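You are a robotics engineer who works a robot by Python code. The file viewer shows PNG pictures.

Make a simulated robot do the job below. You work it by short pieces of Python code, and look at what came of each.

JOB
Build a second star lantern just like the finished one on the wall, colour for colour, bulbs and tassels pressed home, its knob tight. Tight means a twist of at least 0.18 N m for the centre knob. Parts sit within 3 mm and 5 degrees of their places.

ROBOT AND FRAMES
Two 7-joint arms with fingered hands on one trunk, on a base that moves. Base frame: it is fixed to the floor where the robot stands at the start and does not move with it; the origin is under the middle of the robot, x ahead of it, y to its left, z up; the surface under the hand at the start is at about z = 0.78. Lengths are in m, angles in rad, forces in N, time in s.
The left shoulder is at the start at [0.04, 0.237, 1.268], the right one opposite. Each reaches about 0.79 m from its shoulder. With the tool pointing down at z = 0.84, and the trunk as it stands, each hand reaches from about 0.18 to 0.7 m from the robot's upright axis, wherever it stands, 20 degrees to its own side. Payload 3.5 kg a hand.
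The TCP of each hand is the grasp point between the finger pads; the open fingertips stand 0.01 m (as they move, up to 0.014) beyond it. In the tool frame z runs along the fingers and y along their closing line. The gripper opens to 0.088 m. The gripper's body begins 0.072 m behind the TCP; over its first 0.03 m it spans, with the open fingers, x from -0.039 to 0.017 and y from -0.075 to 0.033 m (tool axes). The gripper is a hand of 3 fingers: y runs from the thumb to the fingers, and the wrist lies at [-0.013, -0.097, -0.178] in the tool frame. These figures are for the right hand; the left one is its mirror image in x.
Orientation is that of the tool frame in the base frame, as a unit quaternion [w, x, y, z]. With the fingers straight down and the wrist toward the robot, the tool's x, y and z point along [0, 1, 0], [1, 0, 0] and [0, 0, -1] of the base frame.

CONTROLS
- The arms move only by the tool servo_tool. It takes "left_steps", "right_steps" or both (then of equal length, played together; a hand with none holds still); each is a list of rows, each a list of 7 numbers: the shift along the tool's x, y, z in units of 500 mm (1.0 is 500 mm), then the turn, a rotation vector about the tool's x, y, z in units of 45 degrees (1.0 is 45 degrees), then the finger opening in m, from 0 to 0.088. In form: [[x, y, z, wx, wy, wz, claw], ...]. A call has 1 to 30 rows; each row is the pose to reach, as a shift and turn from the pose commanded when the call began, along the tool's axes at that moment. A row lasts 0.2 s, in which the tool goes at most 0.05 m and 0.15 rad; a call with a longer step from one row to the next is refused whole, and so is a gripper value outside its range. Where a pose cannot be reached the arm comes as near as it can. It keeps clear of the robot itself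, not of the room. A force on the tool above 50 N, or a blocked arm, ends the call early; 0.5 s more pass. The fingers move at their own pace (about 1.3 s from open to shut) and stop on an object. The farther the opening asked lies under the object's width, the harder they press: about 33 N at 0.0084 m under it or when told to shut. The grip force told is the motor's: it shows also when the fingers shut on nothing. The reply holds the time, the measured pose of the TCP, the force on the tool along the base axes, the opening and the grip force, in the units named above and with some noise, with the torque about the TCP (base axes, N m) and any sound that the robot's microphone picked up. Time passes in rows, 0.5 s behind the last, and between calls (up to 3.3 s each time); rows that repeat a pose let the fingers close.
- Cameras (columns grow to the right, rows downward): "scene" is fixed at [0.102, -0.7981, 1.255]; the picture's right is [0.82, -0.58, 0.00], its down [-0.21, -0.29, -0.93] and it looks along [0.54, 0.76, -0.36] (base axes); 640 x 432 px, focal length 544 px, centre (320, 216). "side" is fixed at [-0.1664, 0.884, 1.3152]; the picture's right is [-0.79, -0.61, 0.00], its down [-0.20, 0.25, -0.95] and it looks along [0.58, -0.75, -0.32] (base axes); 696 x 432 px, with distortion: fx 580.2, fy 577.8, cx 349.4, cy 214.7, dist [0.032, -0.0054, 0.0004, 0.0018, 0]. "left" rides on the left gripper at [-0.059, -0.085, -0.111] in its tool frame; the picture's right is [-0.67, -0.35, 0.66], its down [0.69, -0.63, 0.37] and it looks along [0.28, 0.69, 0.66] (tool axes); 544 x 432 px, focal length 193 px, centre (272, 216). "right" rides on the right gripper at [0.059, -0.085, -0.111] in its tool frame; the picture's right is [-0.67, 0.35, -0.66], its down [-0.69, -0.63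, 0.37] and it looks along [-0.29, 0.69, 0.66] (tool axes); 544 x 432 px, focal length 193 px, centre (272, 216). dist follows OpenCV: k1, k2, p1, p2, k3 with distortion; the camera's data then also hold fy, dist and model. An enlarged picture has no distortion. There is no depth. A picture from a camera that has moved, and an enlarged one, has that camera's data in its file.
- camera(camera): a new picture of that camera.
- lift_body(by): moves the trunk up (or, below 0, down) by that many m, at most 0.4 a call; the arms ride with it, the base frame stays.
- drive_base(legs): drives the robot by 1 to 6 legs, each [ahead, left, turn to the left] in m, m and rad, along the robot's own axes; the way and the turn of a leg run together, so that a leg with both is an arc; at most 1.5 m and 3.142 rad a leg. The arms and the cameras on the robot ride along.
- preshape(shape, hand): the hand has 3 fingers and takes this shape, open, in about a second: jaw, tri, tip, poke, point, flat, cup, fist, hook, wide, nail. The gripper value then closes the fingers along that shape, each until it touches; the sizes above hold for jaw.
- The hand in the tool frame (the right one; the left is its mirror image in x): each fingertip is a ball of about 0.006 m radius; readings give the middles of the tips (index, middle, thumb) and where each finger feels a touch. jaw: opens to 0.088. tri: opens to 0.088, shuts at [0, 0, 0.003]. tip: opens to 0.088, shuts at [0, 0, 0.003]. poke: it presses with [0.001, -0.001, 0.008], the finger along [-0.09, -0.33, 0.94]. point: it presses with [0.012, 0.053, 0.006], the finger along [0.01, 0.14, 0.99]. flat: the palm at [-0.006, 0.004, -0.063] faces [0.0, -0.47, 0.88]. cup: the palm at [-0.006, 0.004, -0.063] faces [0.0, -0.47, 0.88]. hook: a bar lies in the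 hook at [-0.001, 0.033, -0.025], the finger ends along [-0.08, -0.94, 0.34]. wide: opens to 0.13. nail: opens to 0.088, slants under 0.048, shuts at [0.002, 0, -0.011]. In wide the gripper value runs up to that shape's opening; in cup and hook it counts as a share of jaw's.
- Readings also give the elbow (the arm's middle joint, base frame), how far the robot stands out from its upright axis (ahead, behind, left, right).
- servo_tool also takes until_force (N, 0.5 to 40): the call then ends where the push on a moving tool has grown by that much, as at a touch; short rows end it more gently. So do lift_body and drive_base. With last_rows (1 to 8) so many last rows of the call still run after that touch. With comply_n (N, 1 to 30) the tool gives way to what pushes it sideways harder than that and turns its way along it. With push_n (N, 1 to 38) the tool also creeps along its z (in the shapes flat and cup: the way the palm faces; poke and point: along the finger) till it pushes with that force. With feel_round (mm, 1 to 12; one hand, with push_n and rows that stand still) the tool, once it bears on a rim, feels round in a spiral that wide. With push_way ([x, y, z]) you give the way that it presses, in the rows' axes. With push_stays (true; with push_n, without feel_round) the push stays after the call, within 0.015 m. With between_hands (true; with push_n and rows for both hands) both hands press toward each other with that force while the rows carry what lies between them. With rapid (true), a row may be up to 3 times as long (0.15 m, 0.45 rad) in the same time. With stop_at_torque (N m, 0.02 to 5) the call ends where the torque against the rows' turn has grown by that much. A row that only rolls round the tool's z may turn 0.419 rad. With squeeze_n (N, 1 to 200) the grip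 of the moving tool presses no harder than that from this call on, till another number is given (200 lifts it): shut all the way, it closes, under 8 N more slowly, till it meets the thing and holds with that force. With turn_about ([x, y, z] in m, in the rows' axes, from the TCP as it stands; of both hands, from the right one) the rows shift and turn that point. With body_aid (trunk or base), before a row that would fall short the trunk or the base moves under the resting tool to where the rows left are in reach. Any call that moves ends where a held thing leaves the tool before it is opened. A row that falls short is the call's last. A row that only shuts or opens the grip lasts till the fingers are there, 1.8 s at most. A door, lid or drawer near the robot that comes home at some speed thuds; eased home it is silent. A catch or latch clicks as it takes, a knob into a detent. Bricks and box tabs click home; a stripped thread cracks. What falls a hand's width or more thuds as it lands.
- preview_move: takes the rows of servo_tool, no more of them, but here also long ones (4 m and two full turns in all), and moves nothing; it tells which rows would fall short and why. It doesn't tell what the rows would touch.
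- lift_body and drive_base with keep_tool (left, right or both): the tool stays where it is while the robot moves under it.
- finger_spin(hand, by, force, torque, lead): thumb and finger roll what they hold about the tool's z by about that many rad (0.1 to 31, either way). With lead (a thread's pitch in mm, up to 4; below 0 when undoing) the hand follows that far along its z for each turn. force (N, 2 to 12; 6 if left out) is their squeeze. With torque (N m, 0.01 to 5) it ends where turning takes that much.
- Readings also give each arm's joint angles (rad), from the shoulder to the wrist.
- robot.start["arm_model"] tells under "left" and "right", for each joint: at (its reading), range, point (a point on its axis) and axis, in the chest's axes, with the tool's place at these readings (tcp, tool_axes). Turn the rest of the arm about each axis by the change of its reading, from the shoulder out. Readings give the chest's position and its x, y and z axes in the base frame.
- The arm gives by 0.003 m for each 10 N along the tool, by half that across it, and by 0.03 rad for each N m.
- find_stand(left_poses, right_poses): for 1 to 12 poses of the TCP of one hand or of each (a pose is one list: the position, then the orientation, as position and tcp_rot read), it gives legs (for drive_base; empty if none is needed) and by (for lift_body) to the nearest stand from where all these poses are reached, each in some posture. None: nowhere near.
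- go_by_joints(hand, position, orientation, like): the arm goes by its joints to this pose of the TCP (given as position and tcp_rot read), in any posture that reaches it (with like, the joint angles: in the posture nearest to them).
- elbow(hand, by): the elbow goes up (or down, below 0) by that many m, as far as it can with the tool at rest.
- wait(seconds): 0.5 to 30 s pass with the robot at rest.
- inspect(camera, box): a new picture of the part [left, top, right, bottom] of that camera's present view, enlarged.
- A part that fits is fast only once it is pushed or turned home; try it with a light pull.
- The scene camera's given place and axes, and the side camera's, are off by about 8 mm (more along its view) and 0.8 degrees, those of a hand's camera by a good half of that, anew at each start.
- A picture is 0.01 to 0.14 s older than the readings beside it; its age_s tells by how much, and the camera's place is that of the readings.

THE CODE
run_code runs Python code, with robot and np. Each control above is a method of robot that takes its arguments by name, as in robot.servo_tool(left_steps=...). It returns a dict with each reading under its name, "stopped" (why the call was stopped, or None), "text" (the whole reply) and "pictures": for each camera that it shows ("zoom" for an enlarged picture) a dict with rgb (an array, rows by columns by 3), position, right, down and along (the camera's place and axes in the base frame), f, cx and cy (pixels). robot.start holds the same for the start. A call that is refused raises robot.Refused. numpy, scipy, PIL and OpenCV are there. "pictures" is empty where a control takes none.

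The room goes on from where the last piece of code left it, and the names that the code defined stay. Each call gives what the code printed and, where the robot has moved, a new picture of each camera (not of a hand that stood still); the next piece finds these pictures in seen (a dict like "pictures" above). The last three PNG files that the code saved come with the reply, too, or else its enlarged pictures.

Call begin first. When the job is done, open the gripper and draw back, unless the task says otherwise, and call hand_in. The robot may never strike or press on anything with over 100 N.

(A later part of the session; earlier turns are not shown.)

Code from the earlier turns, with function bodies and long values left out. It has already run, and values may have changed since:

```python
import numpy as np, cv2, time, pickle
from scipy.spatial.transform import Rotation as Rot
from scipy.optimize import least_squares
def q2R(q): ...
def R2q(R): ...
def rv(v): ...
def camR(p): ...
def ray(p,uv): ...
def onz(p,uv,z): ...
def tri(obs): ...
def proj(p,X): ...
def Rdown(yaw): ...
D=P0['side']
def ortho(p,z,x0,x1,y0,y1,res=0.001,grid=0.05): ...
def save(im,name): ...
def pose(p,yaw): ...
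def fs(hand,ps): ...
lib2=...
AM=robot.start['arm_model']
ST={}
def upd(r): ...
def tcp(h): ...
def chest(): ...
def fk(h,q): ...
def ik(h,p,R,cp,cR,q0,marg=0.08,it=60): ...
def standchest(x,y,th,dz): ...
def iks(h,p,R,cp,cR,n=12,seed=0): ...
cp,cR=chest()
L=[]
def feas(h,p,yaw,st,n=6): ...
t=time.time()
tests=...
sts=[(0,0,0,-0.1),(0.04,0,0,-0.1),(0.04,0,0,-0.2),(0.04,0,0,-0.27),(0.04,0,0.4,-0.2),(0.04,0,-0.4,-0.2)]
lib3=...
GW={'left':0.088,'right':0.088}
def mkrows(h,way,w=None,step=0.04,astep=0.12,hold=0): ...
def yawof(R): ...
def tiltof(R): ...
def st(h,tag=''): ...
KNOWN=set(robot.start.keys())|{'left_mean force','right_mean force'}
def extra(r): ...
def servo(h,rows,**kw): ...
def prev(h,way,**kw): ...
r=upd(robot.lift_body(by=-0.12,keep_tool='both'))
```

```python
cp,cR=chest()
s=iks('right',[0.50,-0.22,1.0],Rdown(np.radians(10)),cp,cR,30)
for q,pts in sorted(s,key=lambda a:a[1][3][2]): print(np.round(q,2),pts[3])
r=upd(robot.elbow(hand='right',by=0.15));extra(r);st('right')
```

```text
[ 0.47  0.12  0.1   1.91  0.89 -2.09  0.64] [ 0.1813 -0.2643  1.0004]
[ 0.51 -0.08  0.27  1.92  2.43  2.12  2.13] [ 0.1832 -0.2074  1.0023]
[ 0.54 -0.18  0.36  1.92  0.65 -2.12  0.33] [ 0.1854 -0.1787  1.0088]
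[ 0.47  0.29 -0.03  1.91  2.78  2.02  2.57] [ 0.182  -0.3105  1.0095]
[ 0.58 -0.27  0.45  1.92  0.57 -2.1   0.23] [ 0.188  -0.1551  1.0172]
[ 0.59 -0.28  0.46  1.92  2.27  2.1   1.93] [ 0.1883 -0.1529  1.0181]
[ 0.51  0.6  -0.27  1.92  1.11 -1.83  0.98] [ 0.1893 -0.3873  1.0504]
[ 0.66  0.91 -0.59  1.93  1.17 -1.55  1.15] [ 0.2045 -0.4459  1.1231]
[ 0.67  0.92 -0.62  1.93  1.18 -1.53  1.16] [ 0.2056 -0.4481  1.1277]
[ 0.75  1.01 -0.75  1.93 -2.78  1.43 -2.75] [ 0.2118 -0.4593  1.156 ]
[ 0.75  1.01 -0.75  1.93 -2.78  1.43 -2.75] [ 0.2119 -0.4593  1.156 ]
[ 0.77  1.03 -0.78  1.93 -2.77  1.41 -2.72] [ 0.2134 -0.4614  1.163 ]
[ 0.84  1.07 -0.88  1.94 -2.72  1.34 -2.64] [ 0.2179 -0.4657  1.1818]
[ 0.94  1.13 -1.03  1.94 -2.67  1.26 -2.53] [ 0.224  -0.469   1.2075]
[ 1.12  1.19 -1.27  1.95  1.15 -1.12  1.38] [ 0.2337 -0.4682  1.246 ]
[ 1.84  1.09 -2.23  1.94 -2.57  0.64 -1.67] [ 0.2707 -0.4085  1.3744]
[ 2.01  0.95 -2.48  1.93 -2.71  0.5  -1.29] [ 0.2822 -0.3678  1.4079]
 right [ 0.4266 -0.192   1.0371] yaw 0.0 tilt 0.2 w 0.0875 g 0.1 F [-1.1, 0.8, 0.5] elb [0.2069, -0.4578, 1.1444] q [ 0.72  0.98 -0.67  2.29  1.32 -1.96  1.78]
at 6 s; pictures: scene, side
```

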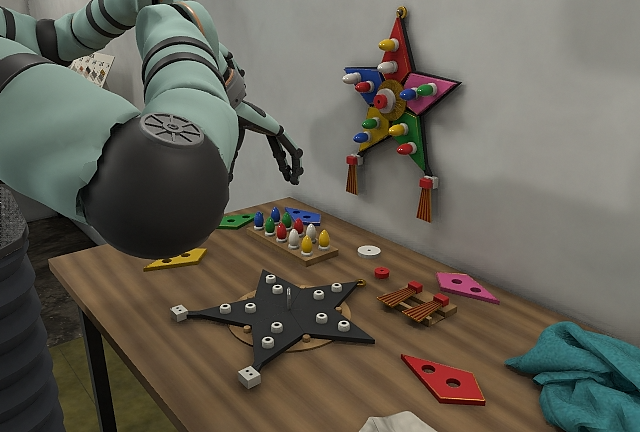

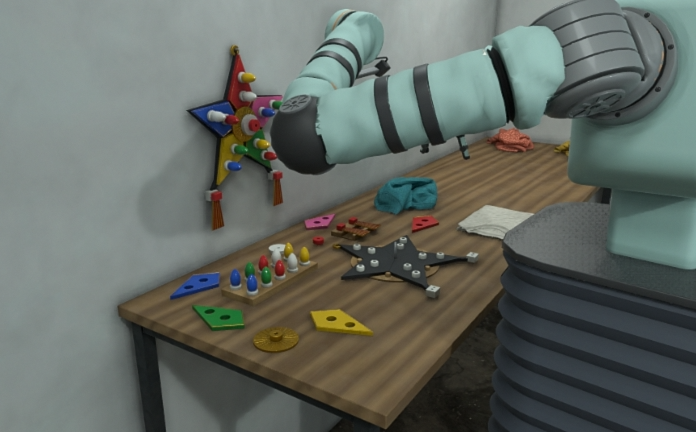

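```python
for cam,box in [('scene',[240,270,340,337.5]),('side',[340,230,456,302]),('right',[100,200,190,272])]:
    r=robot.inspect(camera=cam,box=box)
    print(r['text']);print({k:{a:(b if a!='rgb' else b.shape) for a,b in v.items()} for k,v in r['pictures'].items()})
r=upd(robot.lift_body(by=-0.12));extra(r);st('right');st('left');print(ST['chest position'],ST['chest axes'],ST['trunk travel left (down, up)'])
```

```text
6.40 times; it has an f, cx and cy of its own
{'zoom': {'position': array([ 0.102 , -0.7981,  1.255 ]), 'right': array([ 0.8165, -0.5773,  0.    ]), 'down': array([-0.2074, -0.2934, -0.9332]), 'along': array([ 0.5388,  0.762 , -0.3593]), 'f': 3478.7, 'cx': 512.0, 'cy': -345.6, 'age_s': 0.118, 'rgb': (432, 640, 3)}}
6.01 times; it has an f, cx and cy of its own
{'zoom': {'position': array([-0.1664,  0.884 ,  1.3152]), 'right': array([-0.7886, -0.6149,  0.    ]), 'down': array([-0.1968,  0.2523, -0.9474]), 'along': array([ 0.5826, -0.7471, -0.32  ]), 'f': 3485.2, 'cx': 56.6, 'cy': -92.2, 'age_s': 0.12, 'rgb': (434, 696, 3)}}
6.00 times; it has an f, cx and cy of its own
{'zoom': {'position': array([ 0.341 , -0.1332,  1.1476]), 'right': array([ 0.3495, -0.668 ,  0.6569]), 'down': array([-0.6306, -0.6863, -0.3624]), 'along': array([ 0.693 , -0.2876, -0.6611]), 'f': 1157.4, 'cx': 1034.0, 'cy': 96.0, 'age_s': 0.115, 'rgb': (432, 544, 3)}}
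 right [ 0.4248 -0.1925  0.918 ] yaw -0.0 tilt 0.1 w 0.0875 g 0.2 F [0.9, 0.1, -0.3] elb [0.2412, -0.478, 1.0708] q [ 0.93  1.18 -0.82  2.44  1.35 -1.89  1.95] 
 left [0.5135 0.118  0.9809] yaw -0.0 tilt 0.4 w 0.0877 g 0.2 F [0.4, -0.4, 0.5] elb [0.3268, 0.4046, 1.1198] q [ 1.38  0.96 -1.    2.07  1.53 -1.91  1.95] 
[0.0197, -0.0005, 1.135] [[0.9875, 0.0001, -0.1576], [0.0, 1.0, 0.0004], [0.1576, -0.0004, 0.9875]] [-0.212, 0.243]
at 9 s; pictures: scene, right, left, side, 038_zoom.png, 039_zoom.png, 040_zoom.png
```

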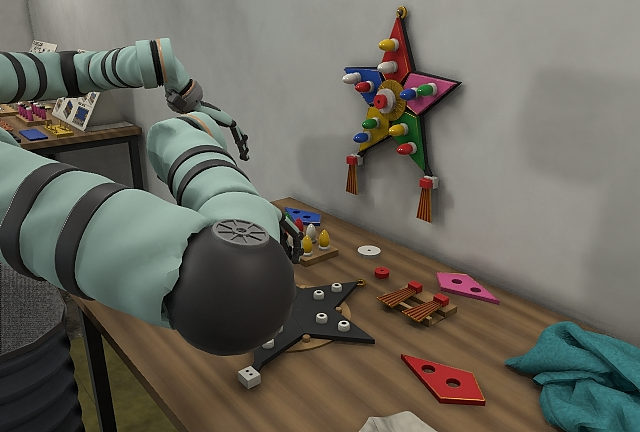

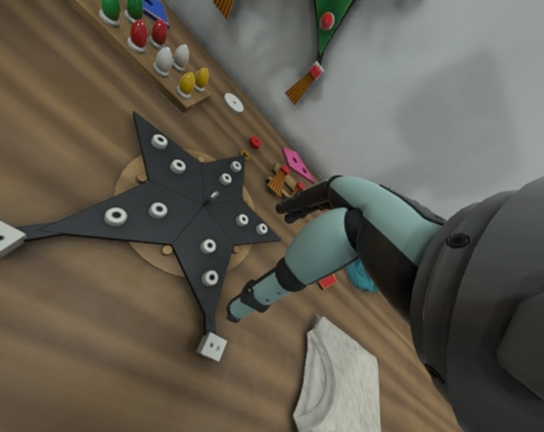

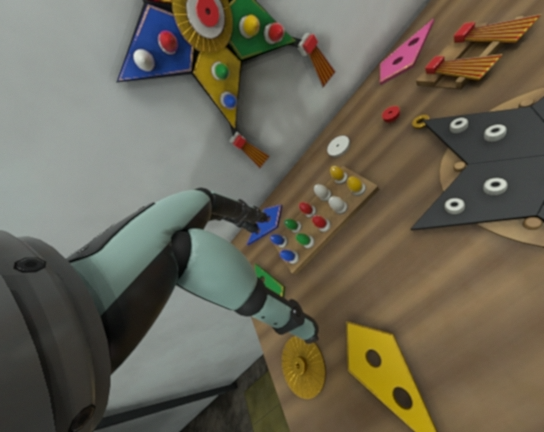

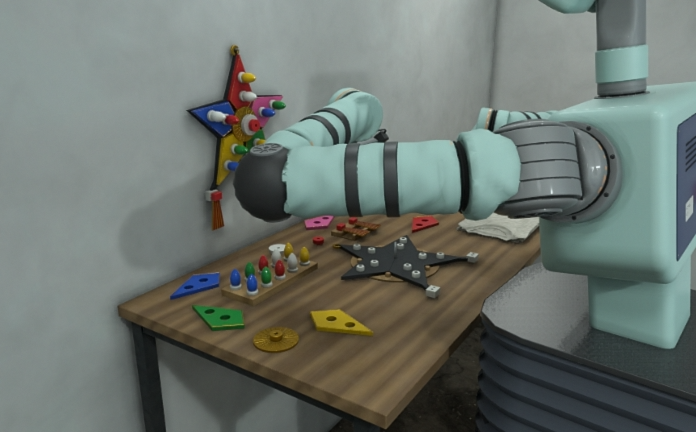

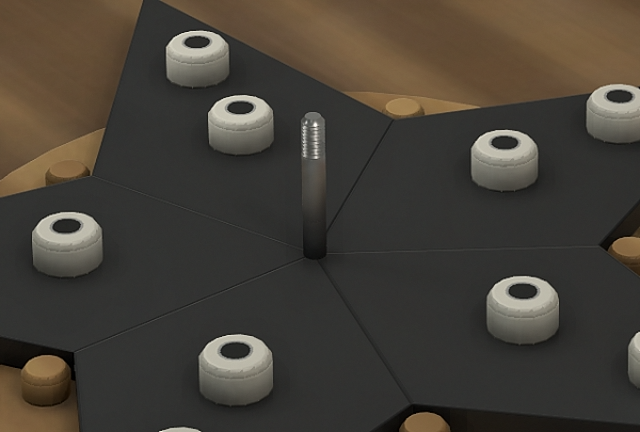

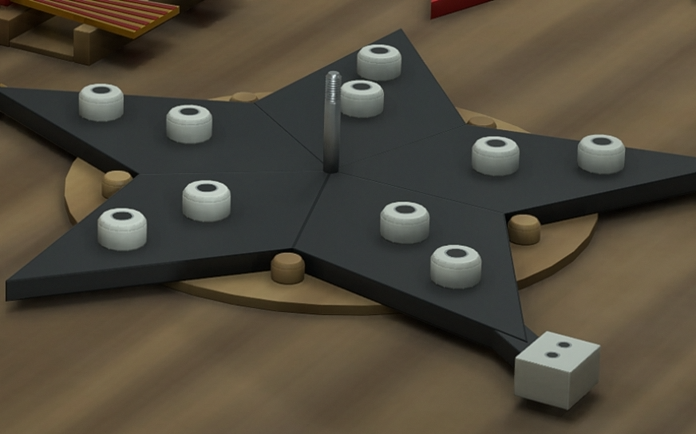

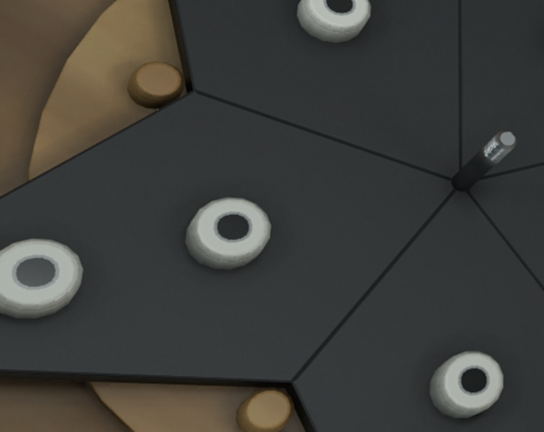

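```python
lib4=r'''
CAL={c:np.zeros(6) for c in('scene','side','left','right')}
SZ={'scene':(640,432),'side':(696,432),'left':(544,432),'right':(544,432)}
def corr(p,cam=None,d=None):
    cam=cam or p['cam'];d=CAL[cam] if d is None else d
    raw=p.get('raw',p)
    R=camR(raw);R2=R@rv(d[3:6]);q=dict(raw)
    q.update(position=np.array(raw['position'])+R@d[:3],right=R2[:,0],down=R2[:,1],along=R2[:,2],raw=raw,cam=cam);return q
def shot(cam):
    r=robot.camera(camera=cam);return corr(r['pictures'][cam],cam)
def zoomat(cam,X,z=6,base=None):
    b=base or shot(cam);u,v=proj(b,X)[0];W,H=SZ[cam]
    if (np.asarray(X)-b['position'])@b['along']<0.02 or not(3<u<W-3 and 3<v<H-3): return None
    w,h=W/z,H/z;l=min(max(u-w/2,0),W-w);t=min(max(v-h/2,0),H-h)
    r=robot.inspect(camera=cam,box=[float(l),float(t),float(l+w),float(t+h)]);return corr(r['pictures']['zoom'],cam)
def patch(p,X,half,res):
    return ortho(p,X[2],X[0]-half+res/2,X[0]+half,X[1]-half+res/2,X[1]+half,res,0)
def p2w(X,half,res,c,r): return np.array([X[0]+half-r*res,X[1]+half-c*res,X[2]])
def findhole(p,X,rad,half=0.016,res=0.0001,tol=None,ch=None):
    im=patch(p,X,half,res);g=(im.astype(np.float32).mean(2) if ch is None else im[...,ch].astype(np.float32))
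    g=cv2.GaussianBlur(g,(0,0),1.5);best=None;A=np.pi*(rad/res)**2;n=g.shape[0]
    for th in np.arange(35,170,8):
        k,lab,stt,cen=cv2.connectedComponentsWithStats((g<th).astype(np.uint8))
        for i in range(1,k):
            x,y,w,h,a=stt[i]
            if x==0 or y==0 or x+w>=n or y+h>=n or not(0.55*A<a<1.7*A) or max(w,h)>1.35*min(w,h) or a<0.68*w*h: continue
            m=(lab==i).astype(np.uint8);kk=max(3,int(rad/res*0.5))|1
            ring=(cv2.dilate(m,np.ones((kk+4,kk+4)))-cv2.dilate(m,np.ones((kk,kk))))>0
            lo=np.median(g[m>0]);hi=np.median(g[ring]);d=np.hypot(cen[i][0]-half/res,cen[i][1]-half/res)*res
            if hi-lo<25 or (tol and d>tol): continue
            sc=d+abs(th-(lo+hi)/2)*2e-5
            if best is None or sc<best[0]: best=(sc,cen[i],a)
    if best is None: return None,im
    W=p2w(X,half,res,*best[1]);im=im.copy();cv2.circle(im,(int(round(best[1][0])),int(round(best[1][1]))),int(np.sqrt(best[2]/np.pi)),(0,255,0),1)
    return W,im
def sheet(ims,name,cols=6,sz=160):
    if not ims: return
    T=[]
    for t,im in ims:
        a=cv2.resize(np.ascontiguousarray(im),(sz,sz),interpolation=cv2.INTER_AREA);cv2.putText(a,t,(2,12),0,0.42,(255,255,0),1);T.append(a)
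    while len(T)%cols:T.append(np.zeros_like(T[0]))
    save(np.vstack([np.hstack(T[i:i+cols]) for i in range(0,len(T),cols)]),name)
def nopix(p):
    raw=p.get('raw',p);return {k:v for k,v in raw.items() if k!='rgb'}
def mv(h,way,w=None,step=0.04,astep=0.12,check=True,fine=0,**kw):
    if isinstance(way,tuple): way=[way]
    pl,Rl=tcp(h);W=[]
    for p,R in way:
        Rl=Rl if R is None else (Rdown(np.radians(R)) if np.isscalar(R) else R);W.append((np.array(p,float),Rl))
    rows=mkrows(h,W,w,step,astep)
    if len(rows)>30:
        if len(W)>1:
            for x in W[:-1]:
                r=mv(h,[x],w,step,astep,check,0,**kw)
                if r['stopped']: return r
            return mv(h,[W[-1]],w,step,astep,check,fine,**kw)
        p0,R0=tcp(h);p1,R1=W[0]
        return mv(h,[((p0+p1)/2,R0@rv(Rot.from_matrix(R0.T@R1).as_rotvec()/2)),W[0]],w,step,astep,check,fine,**kw)
    if check:
        t=robot.preview_move(**{h+'_steps':rows})['text']
        if 'every row is in reach' not in t: raise RuntimeError(t)
    r=servo(h,rows,**kw)
    for i in range(fine):
        p,R=tcp(h)
        if r['stopped'] or (np.linalg.norm(p-W[-1][0])<0.00035 and np.linalg.norm(Rot.from_matrix(R.T@W[-1][1]).as_rotvec())<0.004): break
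        r=servo(h,mkrows(h,[W[-1]],w,step,astep,hold=1))
    return r
'''
open('lib4.py','w').write(lib4); exec(lib4)
# first guess of the frame
C0=np.array([0.5043,-0.1427]);a0=np.radians(4.8)
names=['red','pink','green','yel','blue']
FE={}
for i,n in enumerate(names):
    a=a0-i*np.radians(72)
    for j,rr in enumerate((0.060,0.103)):
        FE[n+'io'[j]]=(np.array([*(C0+rr*np.array([np.cos(a),np.sin(a)])),0.806]),0.0035)
FE['knob']=(np.array([0.7179,-0.1266,0.80]),0.003);FE['white']=(np.array([0.7678,-0.0319,0.795]),0.003);FE['ros']=(np.array([0.488,0.2681,0.797]),0.003)
OBS=[]
def gather(cam,keys,tag,half=0.016,tol=None,maxd=2):
    b=shot(cam);ims=[];n=0
    for k in keys:
        X,rad=FE[k]
        if np.linalg.norm(X-b['position'])>maxd: continue
        p=zoomat(cam,X,6,b)
        if p is None: continue
        W,im=findhole(p,X,rad,half,tol=tol);ims.append((tag+' '+k,im))
        if W is not None: OBS.append(dict(cam=cam,view=tag,k=k,p=nopix(p),uv=proj(p,W)[0]));n+=1
    return ims
t=time.time()
ims=gather('side',list(FE),'D')+gather('right',list(FE),'r0')+gather('left',list(FE),'l0')
sheet(ims,'s.png',8,140);print(len(OBS),time.time()-t)
```

```text
24 23.75947856903076
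at 9 s; pictures: s.png
```

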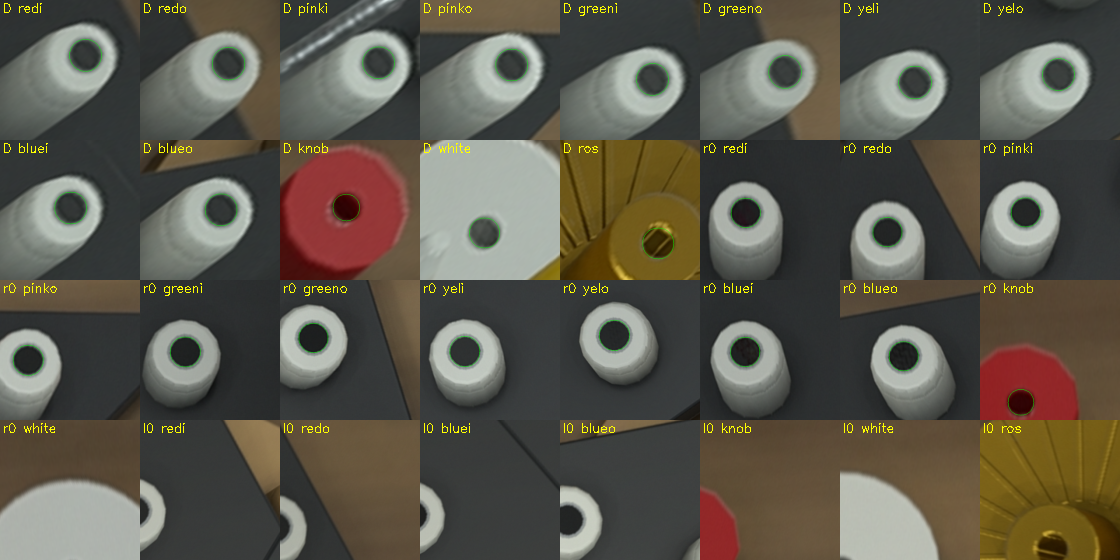

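```python
lib5=r'''
def BA(verbose=True,obs=None):
    obs=obs or OBS
    keys=sorted({o['k'] for o in obs});cams=['scene','side','left','right']
    views=sorted({o['view'] for o in obs if o['cam'] in('left','right')})
    x0=np.r_[np.concatenate([CAL[c] for c in cams]),np.concatenate([FE[k][0] for k in keys]),np.zeros(6*len(views))]
    Rn=np.array([camR(o['p']) for o in obs]);Pn=np.array([o['p']['position'] for o in obs])
    xy=np.array([[(o['uv'][0]-o['p']['cx'])/o['p']['f'],(o['uv'][1]-o['p']['cy'])/o['p']['f']] for o in obs])
    dirs=np.c_[xy,np.ones(len(obs))];dirs/=np.linalg.norm(dirs,axis=1)[:,None]
    ci=np.array([cams.index(o['cam']) for o in obs]);ki=np.array([keys.index(o['k']) for o in obs]);vi=np.array([views.index(o['view']) if o['view'] in views else -1 for o in obs])
    nk=len(keys);Xp=np.array([FE[k][0] for k in keys])
    def err(x):
        d=x[:24].reshape(4,6)[ci]+np.vstack([x[24+3*nk:].reshape(-1,6),np.zeros(6)])[vi];X=x[24:24+3*nk].reshape(-1,3)[ki]
        c=np.einsum('nji,nj->ni',Rn,X-Pn)-d[:,:3];c=Rot.from_rotvec(d[:,3:]).inv().apply(c)
        return np.cross(c,dirs),np.linalg.norm(c,axis=1)
    def res(x):
        e,ds=err(x);sg=np.hypot(0.00008,np.where(ci<2,0.00012,0.0004)*ds)
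        pr=x[:24].reshape(4,6)/np.array([[.008]*3+[.014]*3]*2+[[.005]*3+[.009]*3]*2)
        return np.r_[(e/sg[:,None]).ravel(),pr.ravel(),(x[24:24+3*nk]-Xp.ravel())/0.05,(x[24+3*nk:].reshape(-1,6)/np.array([.00015]*3+[.0005]*3)).ravel()]
    s=least_squares(res,x0,loss='soft_l1',f_scale=2,x_scale=0.001)
    x=s.x
    for i,c in enumerate(cams): CAL[c]=x[6*i:6*i+6]
    for i,k in enumerate(keys): FE[k]=(x[24+3*i:27+3*i],FE[k][1])
    e=np.linalg.norm(err(x)[0],axis=1)*1000
    if verbose:
        sd=np.sqrt(np.diag(np.linalg.inv(s.jac.T@s.jac)))
        for i,c in enumerate(cams): print(c,np.round(CAL[c][:3]*1000,2),np.round(np.degrees(CAL[c][3:]),2),'sd',np.round(sd[6*i:6*i+3]*1000,2),'rms mm %.3f'%np.sqrt(np.mean(e[ci==i]**2)) if (ci==i).any() else '')
        for i,k in enumerate(keys): print(k,FE[k][0],np.round(sd[24+3*i:27+3*i]*1000,2),(ki==i).sum())
        print('views',{v:np.round(np.linalg.norm(x[24+3*nk+6*i:][:3])*1000,2) for i,v in enumerate(views)})
        print('worst',[(obs[i]['view'],obs[i]['k'],round(e[i],2)) for i in np.argsort(-e)[:6]])
    return e
'''
open('lib5.py','w').write(lib5); exec(lib5)
ims=[]
for i,(p,y) in enumerate([([0.52,-0.20,0.90],0),([0.55,-0.15,0.90],45),([0.52,-0.10,0.90],85)]):
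    mv('right',(p,y));upd(robot.wait(seconds=0.5));st('right')
    ims+=gather('right',list(FE),'r%d'%(i+1),maxd=0.45)
sheet(ims,'s.png',9,120);BA();
```

```text
> right joints allow a turn about the tool's z of: [0.873, -2.618]
 right [ 0.5192 -0.2001  0.9001] yaw -0.0 tilt 0.1 w 0.0877 g 0.1 F [0.5, -0.3, 0.0] elb [0.2674, -0.4543, 1.0502] q [ 0.97  1.05 -0.81  2.07  1.24 -1.69  1.63] 
   > right joints allow a turn about the tool's z of: [1.745, -1.92]
 right [ 0.5515 -0.1495  0.9007] yaw 45.1 tilt 0.3 w 0.0877 g 0.1 F [-1.1, -0.3, 0.0] elb [0.2878, -0.4296, 1.047] q [ 1.03  0.96 -0.77  1.76  1.56 -1.28  0.47] 
   > right joints allow a turn about the tool's z of: [2.269, -1.396]
 right [ 0.5204 -0.1009  0.9003] yaw 85.1 tilt 0.3 w 0.0877 g 0.1 F [0.8, -0.4, 0.5] elb [0.3147, -0.3916, 1.0371] q [ 1.1   0.82 -0.78  1.61  2.01 -1.46 -0.24] 
scene [0. 0. 0.] [0. 0. 0.] sd [8. 8. 8.] 
side [-7.    4.73  9.13] [-0.21  0.08 -0.27] sd [3.5  4.97 4.17] rms mm 0.075
left [-0.  0.  0.] [ 0. -0.  0.] sd [5. 5. 5.] 
right [-1.67  2.41 -5.96] [ 0.15  0.07 -0.17] sd [2.93 1.68 3.03] rms mm 0.141
bluei [ 0.5181 -0.0753  0.8   ] [0.33 0.3  4.61] 5
blueo [ 0.5272 -0.0362  0.7999] [0.4  0.38 4.6 ] 5
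greeni [ 0.457  -0.1772  0.8001] [0.24 0.29 4.63] 5
greeno [ 0.4266 -0.203   0.8005] [0.3  0.35 4.63] 4
knob [ 0.7171 -0.1176  0.7921] [1.01 0.73 4.74] 4
pinki [ 0.5281 -0.1932  0.8004] [0.39 0.39 4.68] 5
pinko [ 0.5437 -0.2303  0.8005] [0.52 0.54 4.72] 3
redi [ 0.566  -0.1306  0.8001] [0.45 0.37 4.66] 4
redo [ 0.6059 -0.1272  0.8001] [0.59 0.46 4.67] 5
ros [0.4811 0.2663 0.7906] [31.16 30.14 25.49] 1
white [ 0.7655 -0.028   0.7841] [33.07 32.68 19.2 ] 1
yeli [ 0.4507 -0.1037  0.8002] [0.19 0.21 4.59] 5
yelo [ 0.4164 -0.083   0.8001] [0.23 0.25 4.57] 4
views {'r0': np.float64(0.12), 'r1': np.float64(0.39), 'r2': np.float64(0.48), 'r3': np.float64(0.16)}
worst [('r2', 'greeni', np.float64(0.51)), ('r0', 'greeni', np.float64(0.4)), ('r1', 'greeni', np.float64(0.28)), ('r2', 'greeno', np.float64(0.21)), ('D', 'greeni', np.float64(0.2)), ('r3', 'greeni', np.float64(0.18))]
at 15 s; pictures: scene, right, side, s.png
```

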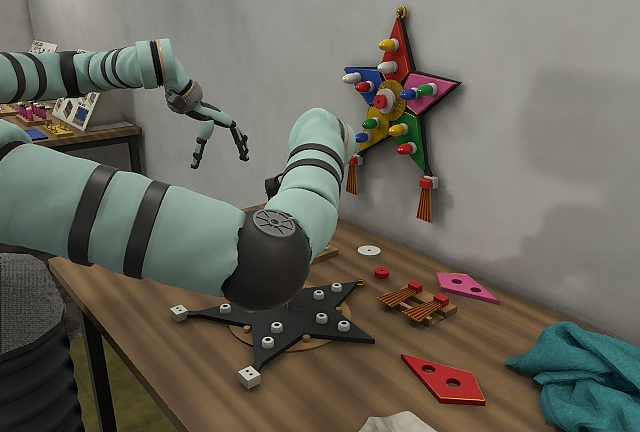

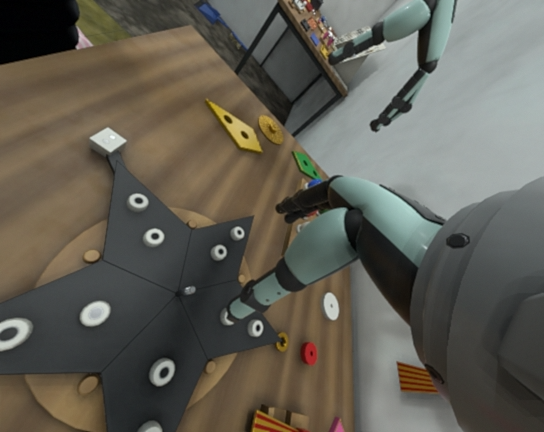

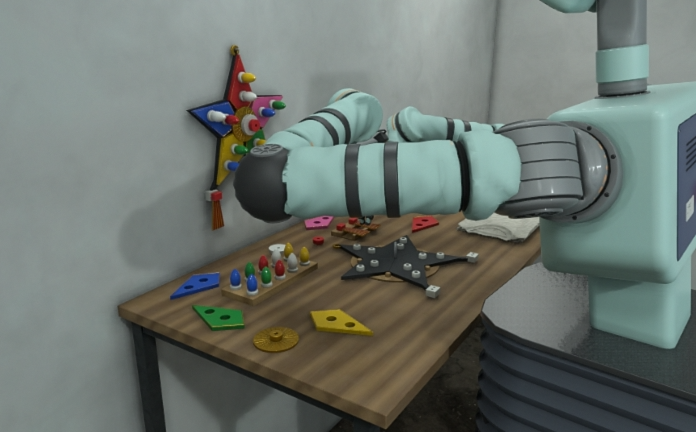

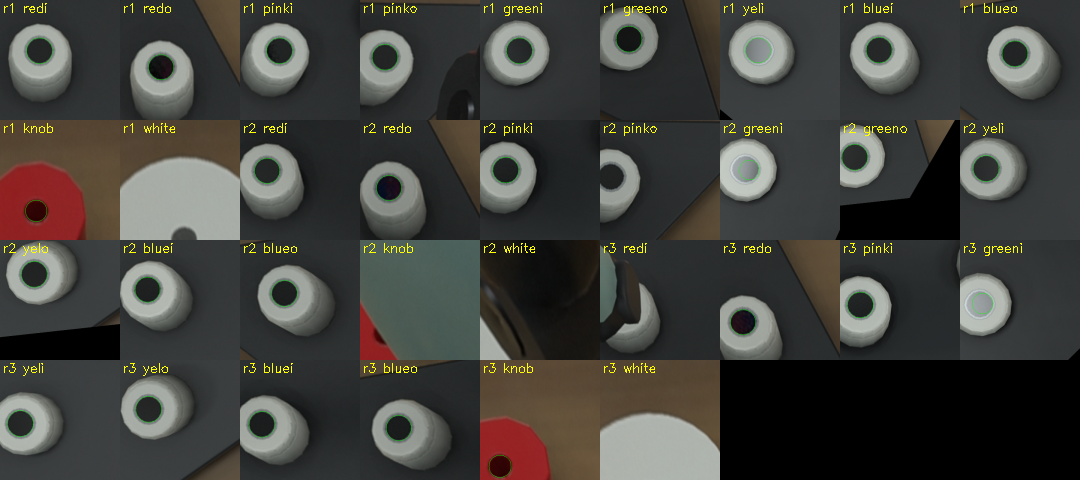

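```python
KNOWN|={"right joints allow a turn about the tool's z of","left joints allow a turn about the tool's z of"}
ims=[]
for i,(p,y,tl) in enumerate([([0.55,-0.15,0.91],30,[0,25,0]),([0.52,-0.22,0.91],0,[-25,10,0]),([0.50,-0.22,0.91],-50,[0,0,0]),([0.55,-0.2,0.91],0,[20,-20,0]),([0.66,-0.15,0.90],10,[0,0,0])]):
    try: mv('right',(p,rv(np.radians(tl))@Rdown(np.radians(y))))
    except RuntimeError as e: print(i,e);continue
    upd(robot.wait(seconds=0.5));st('right')
    ims+=gather('right',list(FE),'r%d'%(i+4),maxd=0.45)
sheet(ims,'s.png',10,110);BA();
```

```text
right [ 0.5494 -0.1501  0.9075] yaw 32.4 tilt 25.0 w 0.0877 g 0.1 F [-0.1, 0.1, 0.4] elb [0.328, -0.3972, 1.0988] q [ 1.32  0.91 -1.02  1.47  1.98 -1.54  0.79] 
 right [ 0.5196 -0.2188  0.9125] yaw -2.1 tilt 27.1 w 0.0877 g 0.1 F [0.7, 0.7, -0.3] elb [0.327, -0.4069, 1.1469] q [ 1.5   1.01 -1.38  1.92  1.58 -1.96  1.76] 
 right [ 0.4994 -0.2216  0.9094] yaw -50.3 tilt 0.3 w 0.0877 g 0.1 F [-1.1, -0.3, -0.2] elb [0.3248, -0.4129, 1.1658] q [ 1.58  1.06 -1.5   2.03  1.73 -2.09  2.92] 
 right [ 0.5508 -0.199   0.9089] yaw -3.6 tilt 28.0 w 0.0877 g 0.1 F [0.0, -0.2, -0.6] elb [0.2426, -0.4851, 1.123] q [ 1.18  1.33 -1.32  2.11  0.47 -0.88  2.1 ] 
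 right [ 0.6599 -0.1493  0.9016] yaw 9.8 tilt 0.3 w 0.0877 g 0.0 F [0.5, 0.1, 0.2] elb [0.354, -0.357, 1.1649] q [ 1.65  0.87 -1.61  1.38  1.43 -0.92  1.18] 
scene [0. 0. 0.] [0. 0. 0.] sd [8. 8. 8.] 
side [-3.12  3.02 12.07] [-0.28 -0.09 -0.28] sd [1.9  2.29 2.  ] rms mm 0.110
left [ 0. -0. -0.] [ 0. -0. -0.] sd [5. 5. 5.] 
right [-1.53  2.22 -5.79] [ 0.29 -0.02 -0.26] sd [0.32 0.24 0.31] rms mm 0.135
bluei [ 0.518  -0.075   0.8007] [0.2  0.2  0.46] 8
blueo [ 0.527  -0.036   0.8006] [0.22 0.24 0.47] 8
greeni [ 0.4573 -0.1766  0.8006] [0.17 0.18 0.47] 8
greeno [ 0.4271 -0.2026  0.801 ] [0.18 0.2  0.46] 7
knob [ 0.7165 -0.1166  0.7927] [0.44 0.28 0.54] 8
pinki [ 0.5283 -0.1926  0.801 ] [0.2  0.18 0.47] 8
pinko [ 0.5439 -0.2294  0.801 ] [0.22 0.23 0.48] 7
redi [ 0.5657 -0.1301  0.8009] [0.21 0.18 0.46] 9
redo [ 0.6056 -0.1266  0.8008] [0.25 0.2  0.47] 10
ros [0.4805 0.2651 0.7914] [31.14 29.9  25.25] 1
white [ 0.762  -0.0246  0.7863] [0.52 0.37 0.57] 5
yeli [ 0.4508 -0.1036  0.8009] [0.18 0.18 0.45] 7
yelo [ 0.4165 -0.083   0.8008] [0.2  0.21 0.46] 5
views {'r0': np.float64(0.2), 'r1': np.float64(0.46), 'r2': np.float64(0.32), 'r3': np.float64(0.48), 'r4': np.float64(1.09), 'r5': np.float64(0.44), 'r6': np.float64(0.87), 'r7': np.float64(1.52), 'r8': np.float64(0.21)}
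worst [('r2', 'greeni', np.float64(0.69)), ('r3', 'greeni', np.float64(0.36)), ('D', 'greeni', np.float64(0.26)), ('r0', 'greeni', np.float64(0.26)), ('r7', 'white', np.float64(0.23)), ('r4', 'greeni', np.float64(0.2))]
at 28 s; pictures: scene, right, side, s.png
```

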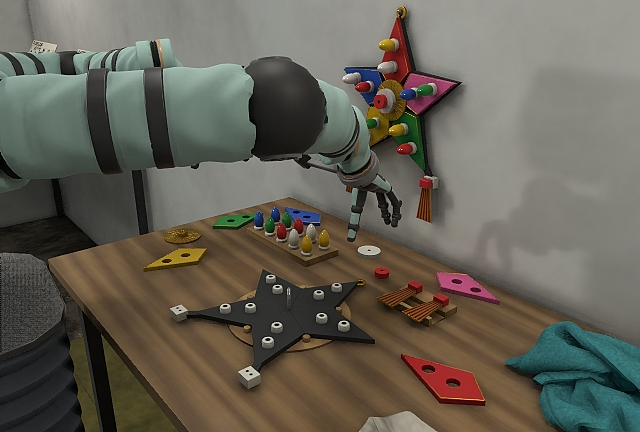

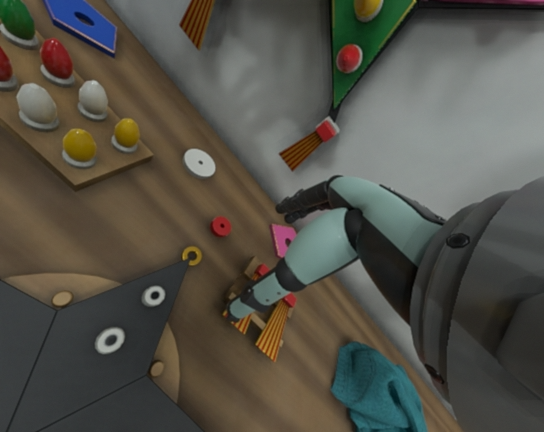

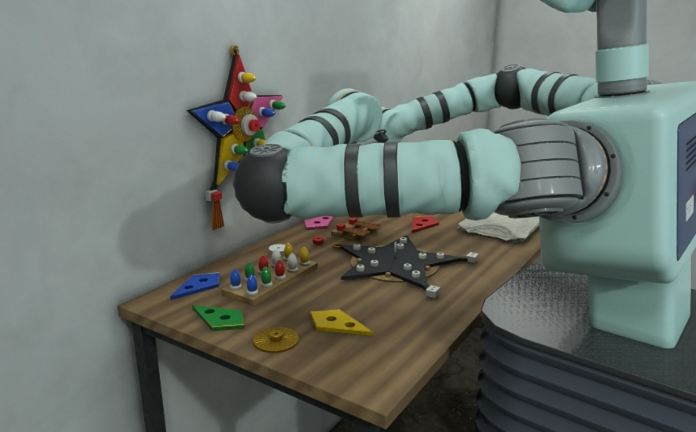

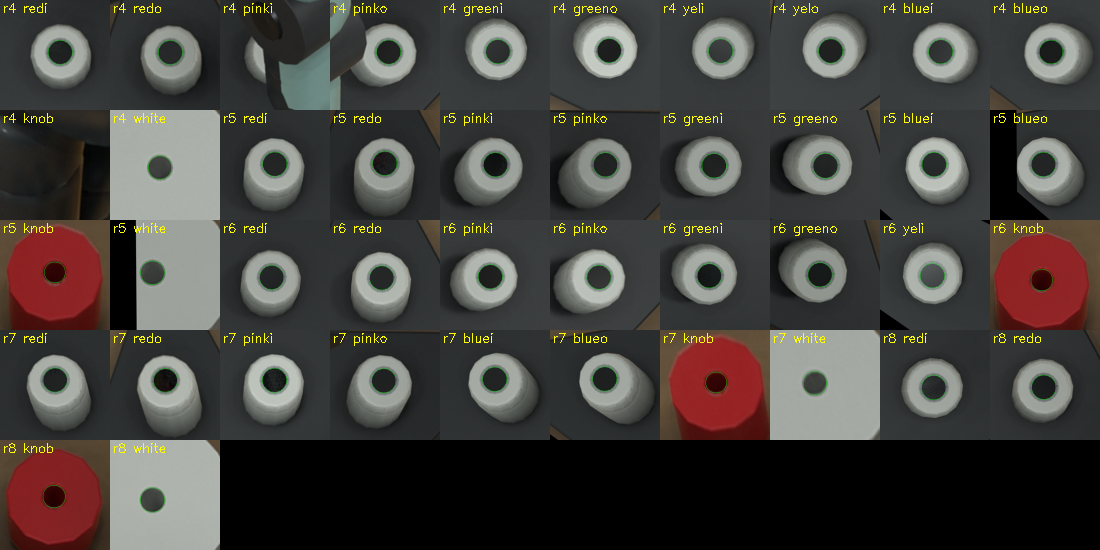

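```python
ims=gather('scene',[k for k in FE if k!='ros'],'S',half=0.02)
BA(False)
ims+=gather('scene',['ros'],'S',half=0.03)
mv('right',[([0.58,-0.25,0.93],10),([0.56,-0.38,0.90],0)]);upd(robot.wait(seconds=0.5));st('right')
for i,(p,y,tl) in enumerate([([0.52,-0.04,0.91],-10,[0,0,0]),([0.52,-0.10,0.91],-55,[0,0,0]),([0.50,-0.04,0.91],-10,[20,15,0]),([0.50,0.0,0.91],-100,[0,0,0])]):
    try: mv('left',(p,rv(np.radians(tl))@Rdown(np.radians(y))))
    except RuntimeError as e: print(i,e);continue
    upd(robot.wait(seconds=0.5));st('left')
    ims+=gather('left',list(FE),'l%d'%(i+1),maxd=0.45,half=0.02);BA(False)
sheet(ims,'s.png',10,110);BA();
```

```text
right [ 0.5609 -0.3826  0.8995] yaw 0.3 tilt 0.2 w 0.0877 g 0.2 F [0.9, 0.2, -0.3] elb [0.216, -0.4995, 1.1918] q [ 1.48  1.52 -1.63  1.76  1.36 -0.74  1.05] 
 left [ 0.5207 -0.0411  0.9115] yaw -10.0 tilt 0.2 w 0.0877 g 0.1 F [-0.4, 0.1, 0.1] elb [0.3693, 0.2711, 1.0709] q [ 1.4   0.47 -1.15  1.72  1.26 -1.8   1.86] 
 left [ 0.5196 -0.0983  0.9095] yaw -55.0 tilt 0.2 w 0.0877 g 0.1 F [0.6, 0.1, -0.4] elb [0.3685, 0.2525, 1.0625] q [ 1.39  0.41 -1.07  1.51  1.4  -1.28  0.74] 
 left [ 0.4991 -0.0416  0.9101] yaw -7.4 tilt 24.9 w 0.0877 g 0.0 F [-0.7, 0.3, -0.1] elb [0.3824, 0.2035, 1.1306] q [ 1.68  0.32 -1.36  1.4   1.79 -1.98  1.8 ] 
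 left [0.5001 0.0006 0.9098] yaw -99.8 tilt 0.3 w 0.0877 g 0.0 F [-0.3, -0.1, 0.3] elb [0.3491, 0.3185, 1.0413] q [ 1.23  0.57 -0.84  1.48  2.06 -1.56 -0.3 ] 
scene [ 1.7  -1.89 12.03] [-0.33 -0.51 -0.52] sd [1.07 1.04 1.1 ] rms mm 0.074
side [-3.18  1.74 15.97] [-0.31 -0.05 -0.19] sd [1.64 1.77 1.67] rms mm 0.059
left [ 0.98 -6.85  0.44] [0.05 0.01 0.1 ] sd [0.32 0.25 0.32] rms mm 0.074
right [-1.53  2.27 -5.92] [ 0.25  0.03 -0.2 ] sd [0.28 0.21 0.26] rms mm 0.146
bluei [ 0.5178 -0.0754  0.8014] [0.13 0.15 0.38] 13
blueo [ 0.5268 -0.0365  0.8014] [0.14 0.18 0.38] 13
greeni [ 0.4571 -0.1764  0.8014] [0.14 0.16 0.38] 13
greeno [ 0.4269 -0.2025  0.8015] [0.16 0.18 0.38] 10
knob [ 0.7158 -0.1171  0.7935] [0.32 0.23 0.42] 12
pinki [ 0.528  -0.1927  0.8015] [0.16 0.16 0.38] 12
pinko [ 0.5436 -0.2295  0.8015] [0.18 0.19 0.39] 11
redi [ 0.5655 -0.1303  0.8015] [0.16 0.15 0.38] 14
redo [ 0.6052 -0.1269  0.8014] [0.19 0.16 0.39] 14
ros [0.4806 0.2639 0.7928] [31.12 29.9  25.26] 1
white [ 0.7611 -0.0254  0.7873] [0.39 0.3  0.44] 10
yeli [ 0.4508 -0.1038  0.8015] [0.13 0.15 0.38] 11
yelo [ 0.4166 -0.0832  0.8015] [0.15 0.17 0.38] 9
views {'l1': np.float64(0.56), 'l2': np.float64(0.32), 'l3': np.float64(1.61), 'l4': np.float64(0.25), 'r0': np.float64(0.27), 'r1': np.float64(0.44), 'r2': np.float64(0.42), 'r3': np.float64(0.36), 'r4': np.float64(1.28), 'r5': np.float64(0.46), 'r6': np.float64(1.04), 'r7': np.float64(1.55), 'r8': np.float64(0.29)}
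worst [('r2', 'greeni', np.float64(0.82)), ('r3', 'greeni', np.float64(0.5)), ('r7', 'white', np.float64(0.31)), ('r7', 'knob', np.float64(0.21)), ('S', 'greeni', np.float64(0.21)), ('r2', 'greeno', np.float64(0.18))]
at 42 s; pictures: scene, right, left, side, s.png
```

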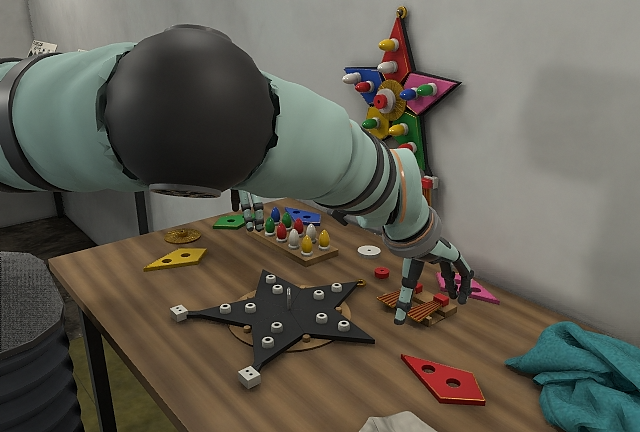

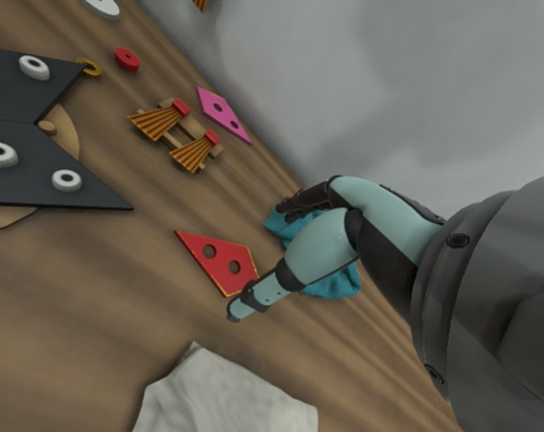

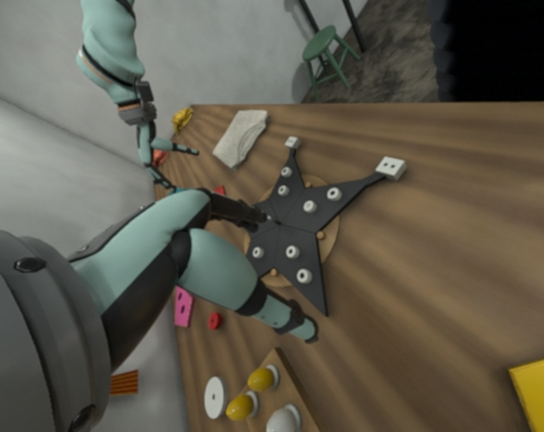

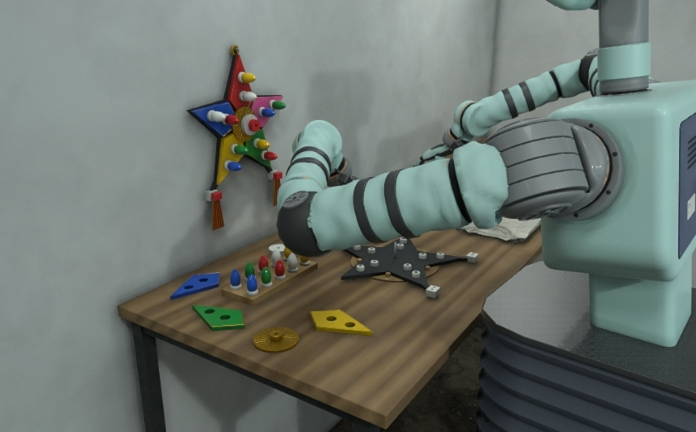

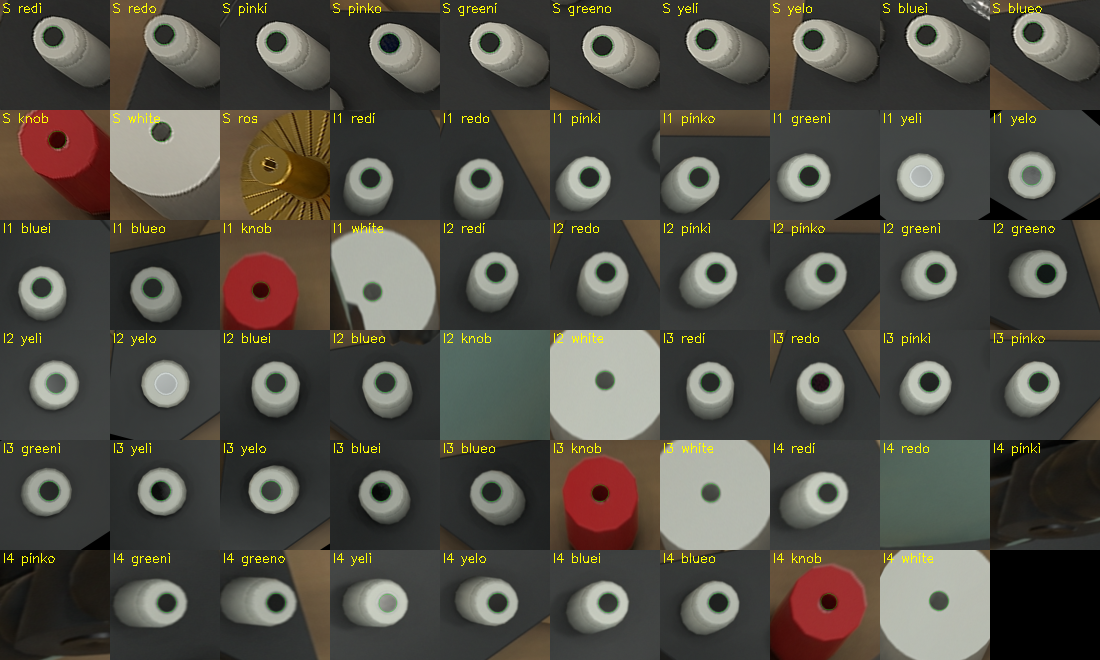

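```python
pr=zoomat('right',[0.585,-0.395,0.785],3);ps=zoomat('scene',[0.585,-0.395,0.785],6);pd=zoomat('side',[0.585,-0.395,0.785],6)
for z in (0.784,):
    a=[ortho(p,z,0.53,0.64,-0.48,-0.31,0.0002,0.01) for p in (pr,ps)]
    save(np.vstack(a),'o1.png')
save(ps['rgb'],'a.png');save(pr['rgb'],'b.png')
```

```text
at 42 s; pictures: o1.png, a.png, b.png
```

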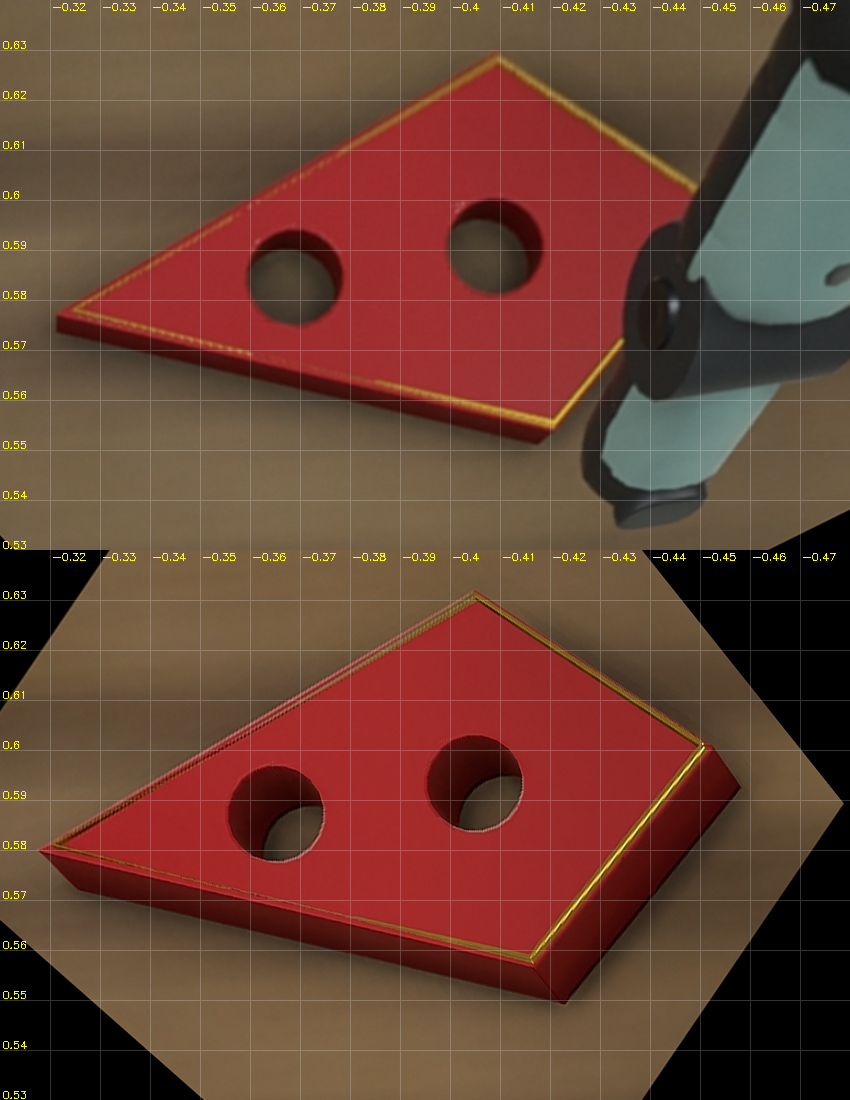

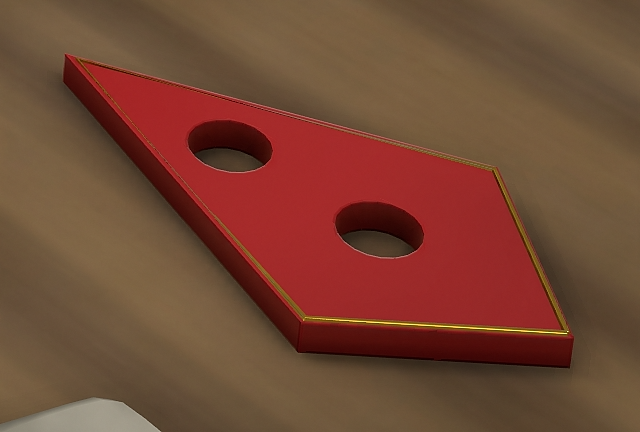

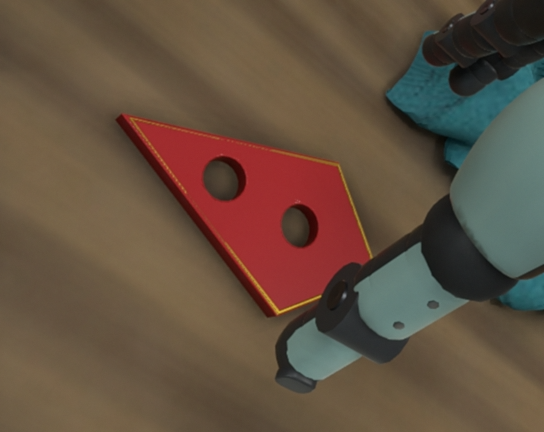

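```python
def grip(h,w,n=1,**kw): return servo(h,[[0,0,0,0,0,0,w]]*n,**kw)
TIPS={}
pics=[]
for shp in ('jaw','tri','tip','nail'):
    r=upd(robot.preshape(shape=shp,hand='right'));extra(r);TIPS[shp]=[]
    for w in (0.088,0.075,0.062,0.05,0.04,0.03,0.02,0.01):
        grip('right',w,2);ft=np.array(ST['right_fingertips']);TIPS[shp].append((w,ST['right_width'],ft));print(shp,w,ST['right_width'],ft.ravel())
        if (shp,w) in (('jaw',0.062),('jaw',0.02),('tip',0.02),('nail',0.02)):
            pics.append(zoomat('scene',tcp('right')[0]+[0,0,0.015],6)['rgb'])
    grip('right',0.088)
save(np.vstack([np.hstack(pics[:2]),np.hstack(pics[2:])]),'a.png')
r=upd(robot.preshape(shape='jaw',hand='right'))
```

```text
jaw 0.088 0.0877 [ 0.0051  0.0488  0.002  -0.0088  0.0503  0.0022 -0.0001 -0.0508  0.0009]
jaw 0.075 0.0745 [ 0.0052  0.0422  0.0029 -0.0098  0.0426  0.0025  0.0002 -0.0425  0.0033]
jaw 0.062 0.0639 [ 0.0044  0.0369  0.0036 -0.0093  0.0369  0.0023  0.0006 -0.0372  0.0034]
jaw 0.05 0.0508 [ 0.0051  0.0318  0.0035 -0.0087  0.0307  0.0029  0.0002 -0.0317  0.0024]
jaw 0.04 0.0388 [ 0.0051  0.0249  0.0028 -0.0091  0.0257  0.0032 -0.0002 -0.0258  0.0024]
jaw 0.03 0.031 [ 0.0041  0.0205  0.0032 -0.0097  0.0205  0.0027  0.0005 -0.0207  0.0016]
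jaw 0.02 0.0183 [ 0.0049  0.0152  0.0045 -0.0087  0.0162  0.0026  0.     -0.0151  0.0017]
jaw 0.01 0.0078 [ 0.0042  0.0112  0.0031 -0.0086  0.0095  0.0035 -0.0006 -0.0113  0.0038]
tri 0.088 0.0818 [ 0.0077  0.0487  0.0026 -0.0075  0.05    0.0033  0.0005 -0.0506  0.0009]
tri 0.075 0.0758 [ 0.0065  0.0411  0.0047 -0.0073  0.0427  0.0034  0.     -0.0436  0.0017]
tri 0.062 0.062 [ 0.0074  0.0361  0.0027 -0.0069  0.037   0.0032  0.0003 -0.0363  0.0034]
tri 0.05 0.0485 [ 0.0073  0.0306  0.0026 -0.0075  0.0309  0.0024  0.0002 -0.0308  0.0023]
tri 0.04 0.0384 [ 0.0072  0.0259  0.0038 -0.0074  0.0245  0.0028  0.0003 -0.0252  0.0021]
tri 0.03 0.0293 [ 0.0066  0.0197  0.0033 -0.0069  0.0201  0.0032  0.0002 -0.0212  0.0018]
tri 0.02 0.0195 [ 0.0066  0.0163  0.0033 -0.0075  0.0156  0.0031  0.0004 -0.016   0.002 ]
tri 0.01 0.0093 [ 0.0063  0.0109  0.0038 -0.0073  0.0111  0.0035 -0.0004 -0.0108  0.0021]
tip 0.088 0.0877 [-0.0004  0.0489  0.0015 -0.0072 -0.0031 -0.0394 -0.0008 -0.0504  0.0014]
tip 0.075 0.0732 [ 0.      0.043   0.0034 -0.0072 -0.0028 -0.0385 -0.0004 -0.0434  0.001 ]
tip 0.062 0.0601 [ 0.0002  0.0354  0.0038 -0.0079 -0.003  -0.0392  0.     -0.0366  0.003 ]
tip 0.05 0.0491 [ 0.0002  0.0305  0.0036 -0.0079 -0.003  -0.0392  0.0006 -0.0313  0.0024]
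tip 0.04 0.0398 [ 0.0004  0.0259  0.003  -0.0079 -0.003  -0.0392  0.0005 -0.0256  0.0026]
tip 0.03 0.0265 [ 0.0003  0.0206  0.0027 -0.0062 -0.0034 -0.0391  0.0002 -0.0212  0.0031]
tip 0.02 0.0189 [-0.0005  0.0134  0.0022 -0.0076 -0.0026 -0.0402 -0.0002 -0.0148  0.002 ]
tip 0.01 0.0107 [ 0.0017  0.0088  0.0027 -0.0076 -0.0026 -0.0402  0.0002 -0.0101  0.0025]
nail 0.088 0.0861 [-0.0003  0.0479  0.0017 -0.0068 -0.0033 -0.039   0.0004 -0.0504  0.0013]
nail 0.075 0.0763 [ 0.0005  0.03    0.0054 -0.0064 -0.0038 -0.0428  0.0007 -0.0305  0.0042]
nail 0.062 0.0616 [ 0.0009  0.0289 -0.0031 -0.0072 -0.0024 -0.0418  0.0006 -0.0291 -0.0031]
nail 0.05 0.05 [ 0.0004  0.032  -0.0087 -0.0076 -0.0024 -0.0403 -0.0001 -0.0311 -0.0107]
nail 0.04 0.0413 [ 0.0007  0.0246 -0.011  -0.0077 -0.0021 -0.0391  0.0008 -0.0273 -0.0121]
nail 0.03 0.0306 [ 0.0015  0.0209 -0.0105 -0.0063 -0.0034 -0.0397  0.0008 -0.0216 -0.0123]
nail 0.02 0.0191 [ 0.0017  0.0159 -0.01   -0.0063 -0.0034 -0.0397  0.001  -0.0158 -0.0119]
nail 0.01 0.0079 [ 0.0029  0.0106 -0.0106 -0.0083 -0.0032 -0.0405  0.002  -0.0108 -0.0107]
at 95 s; pictures: scene, side, a.png
```

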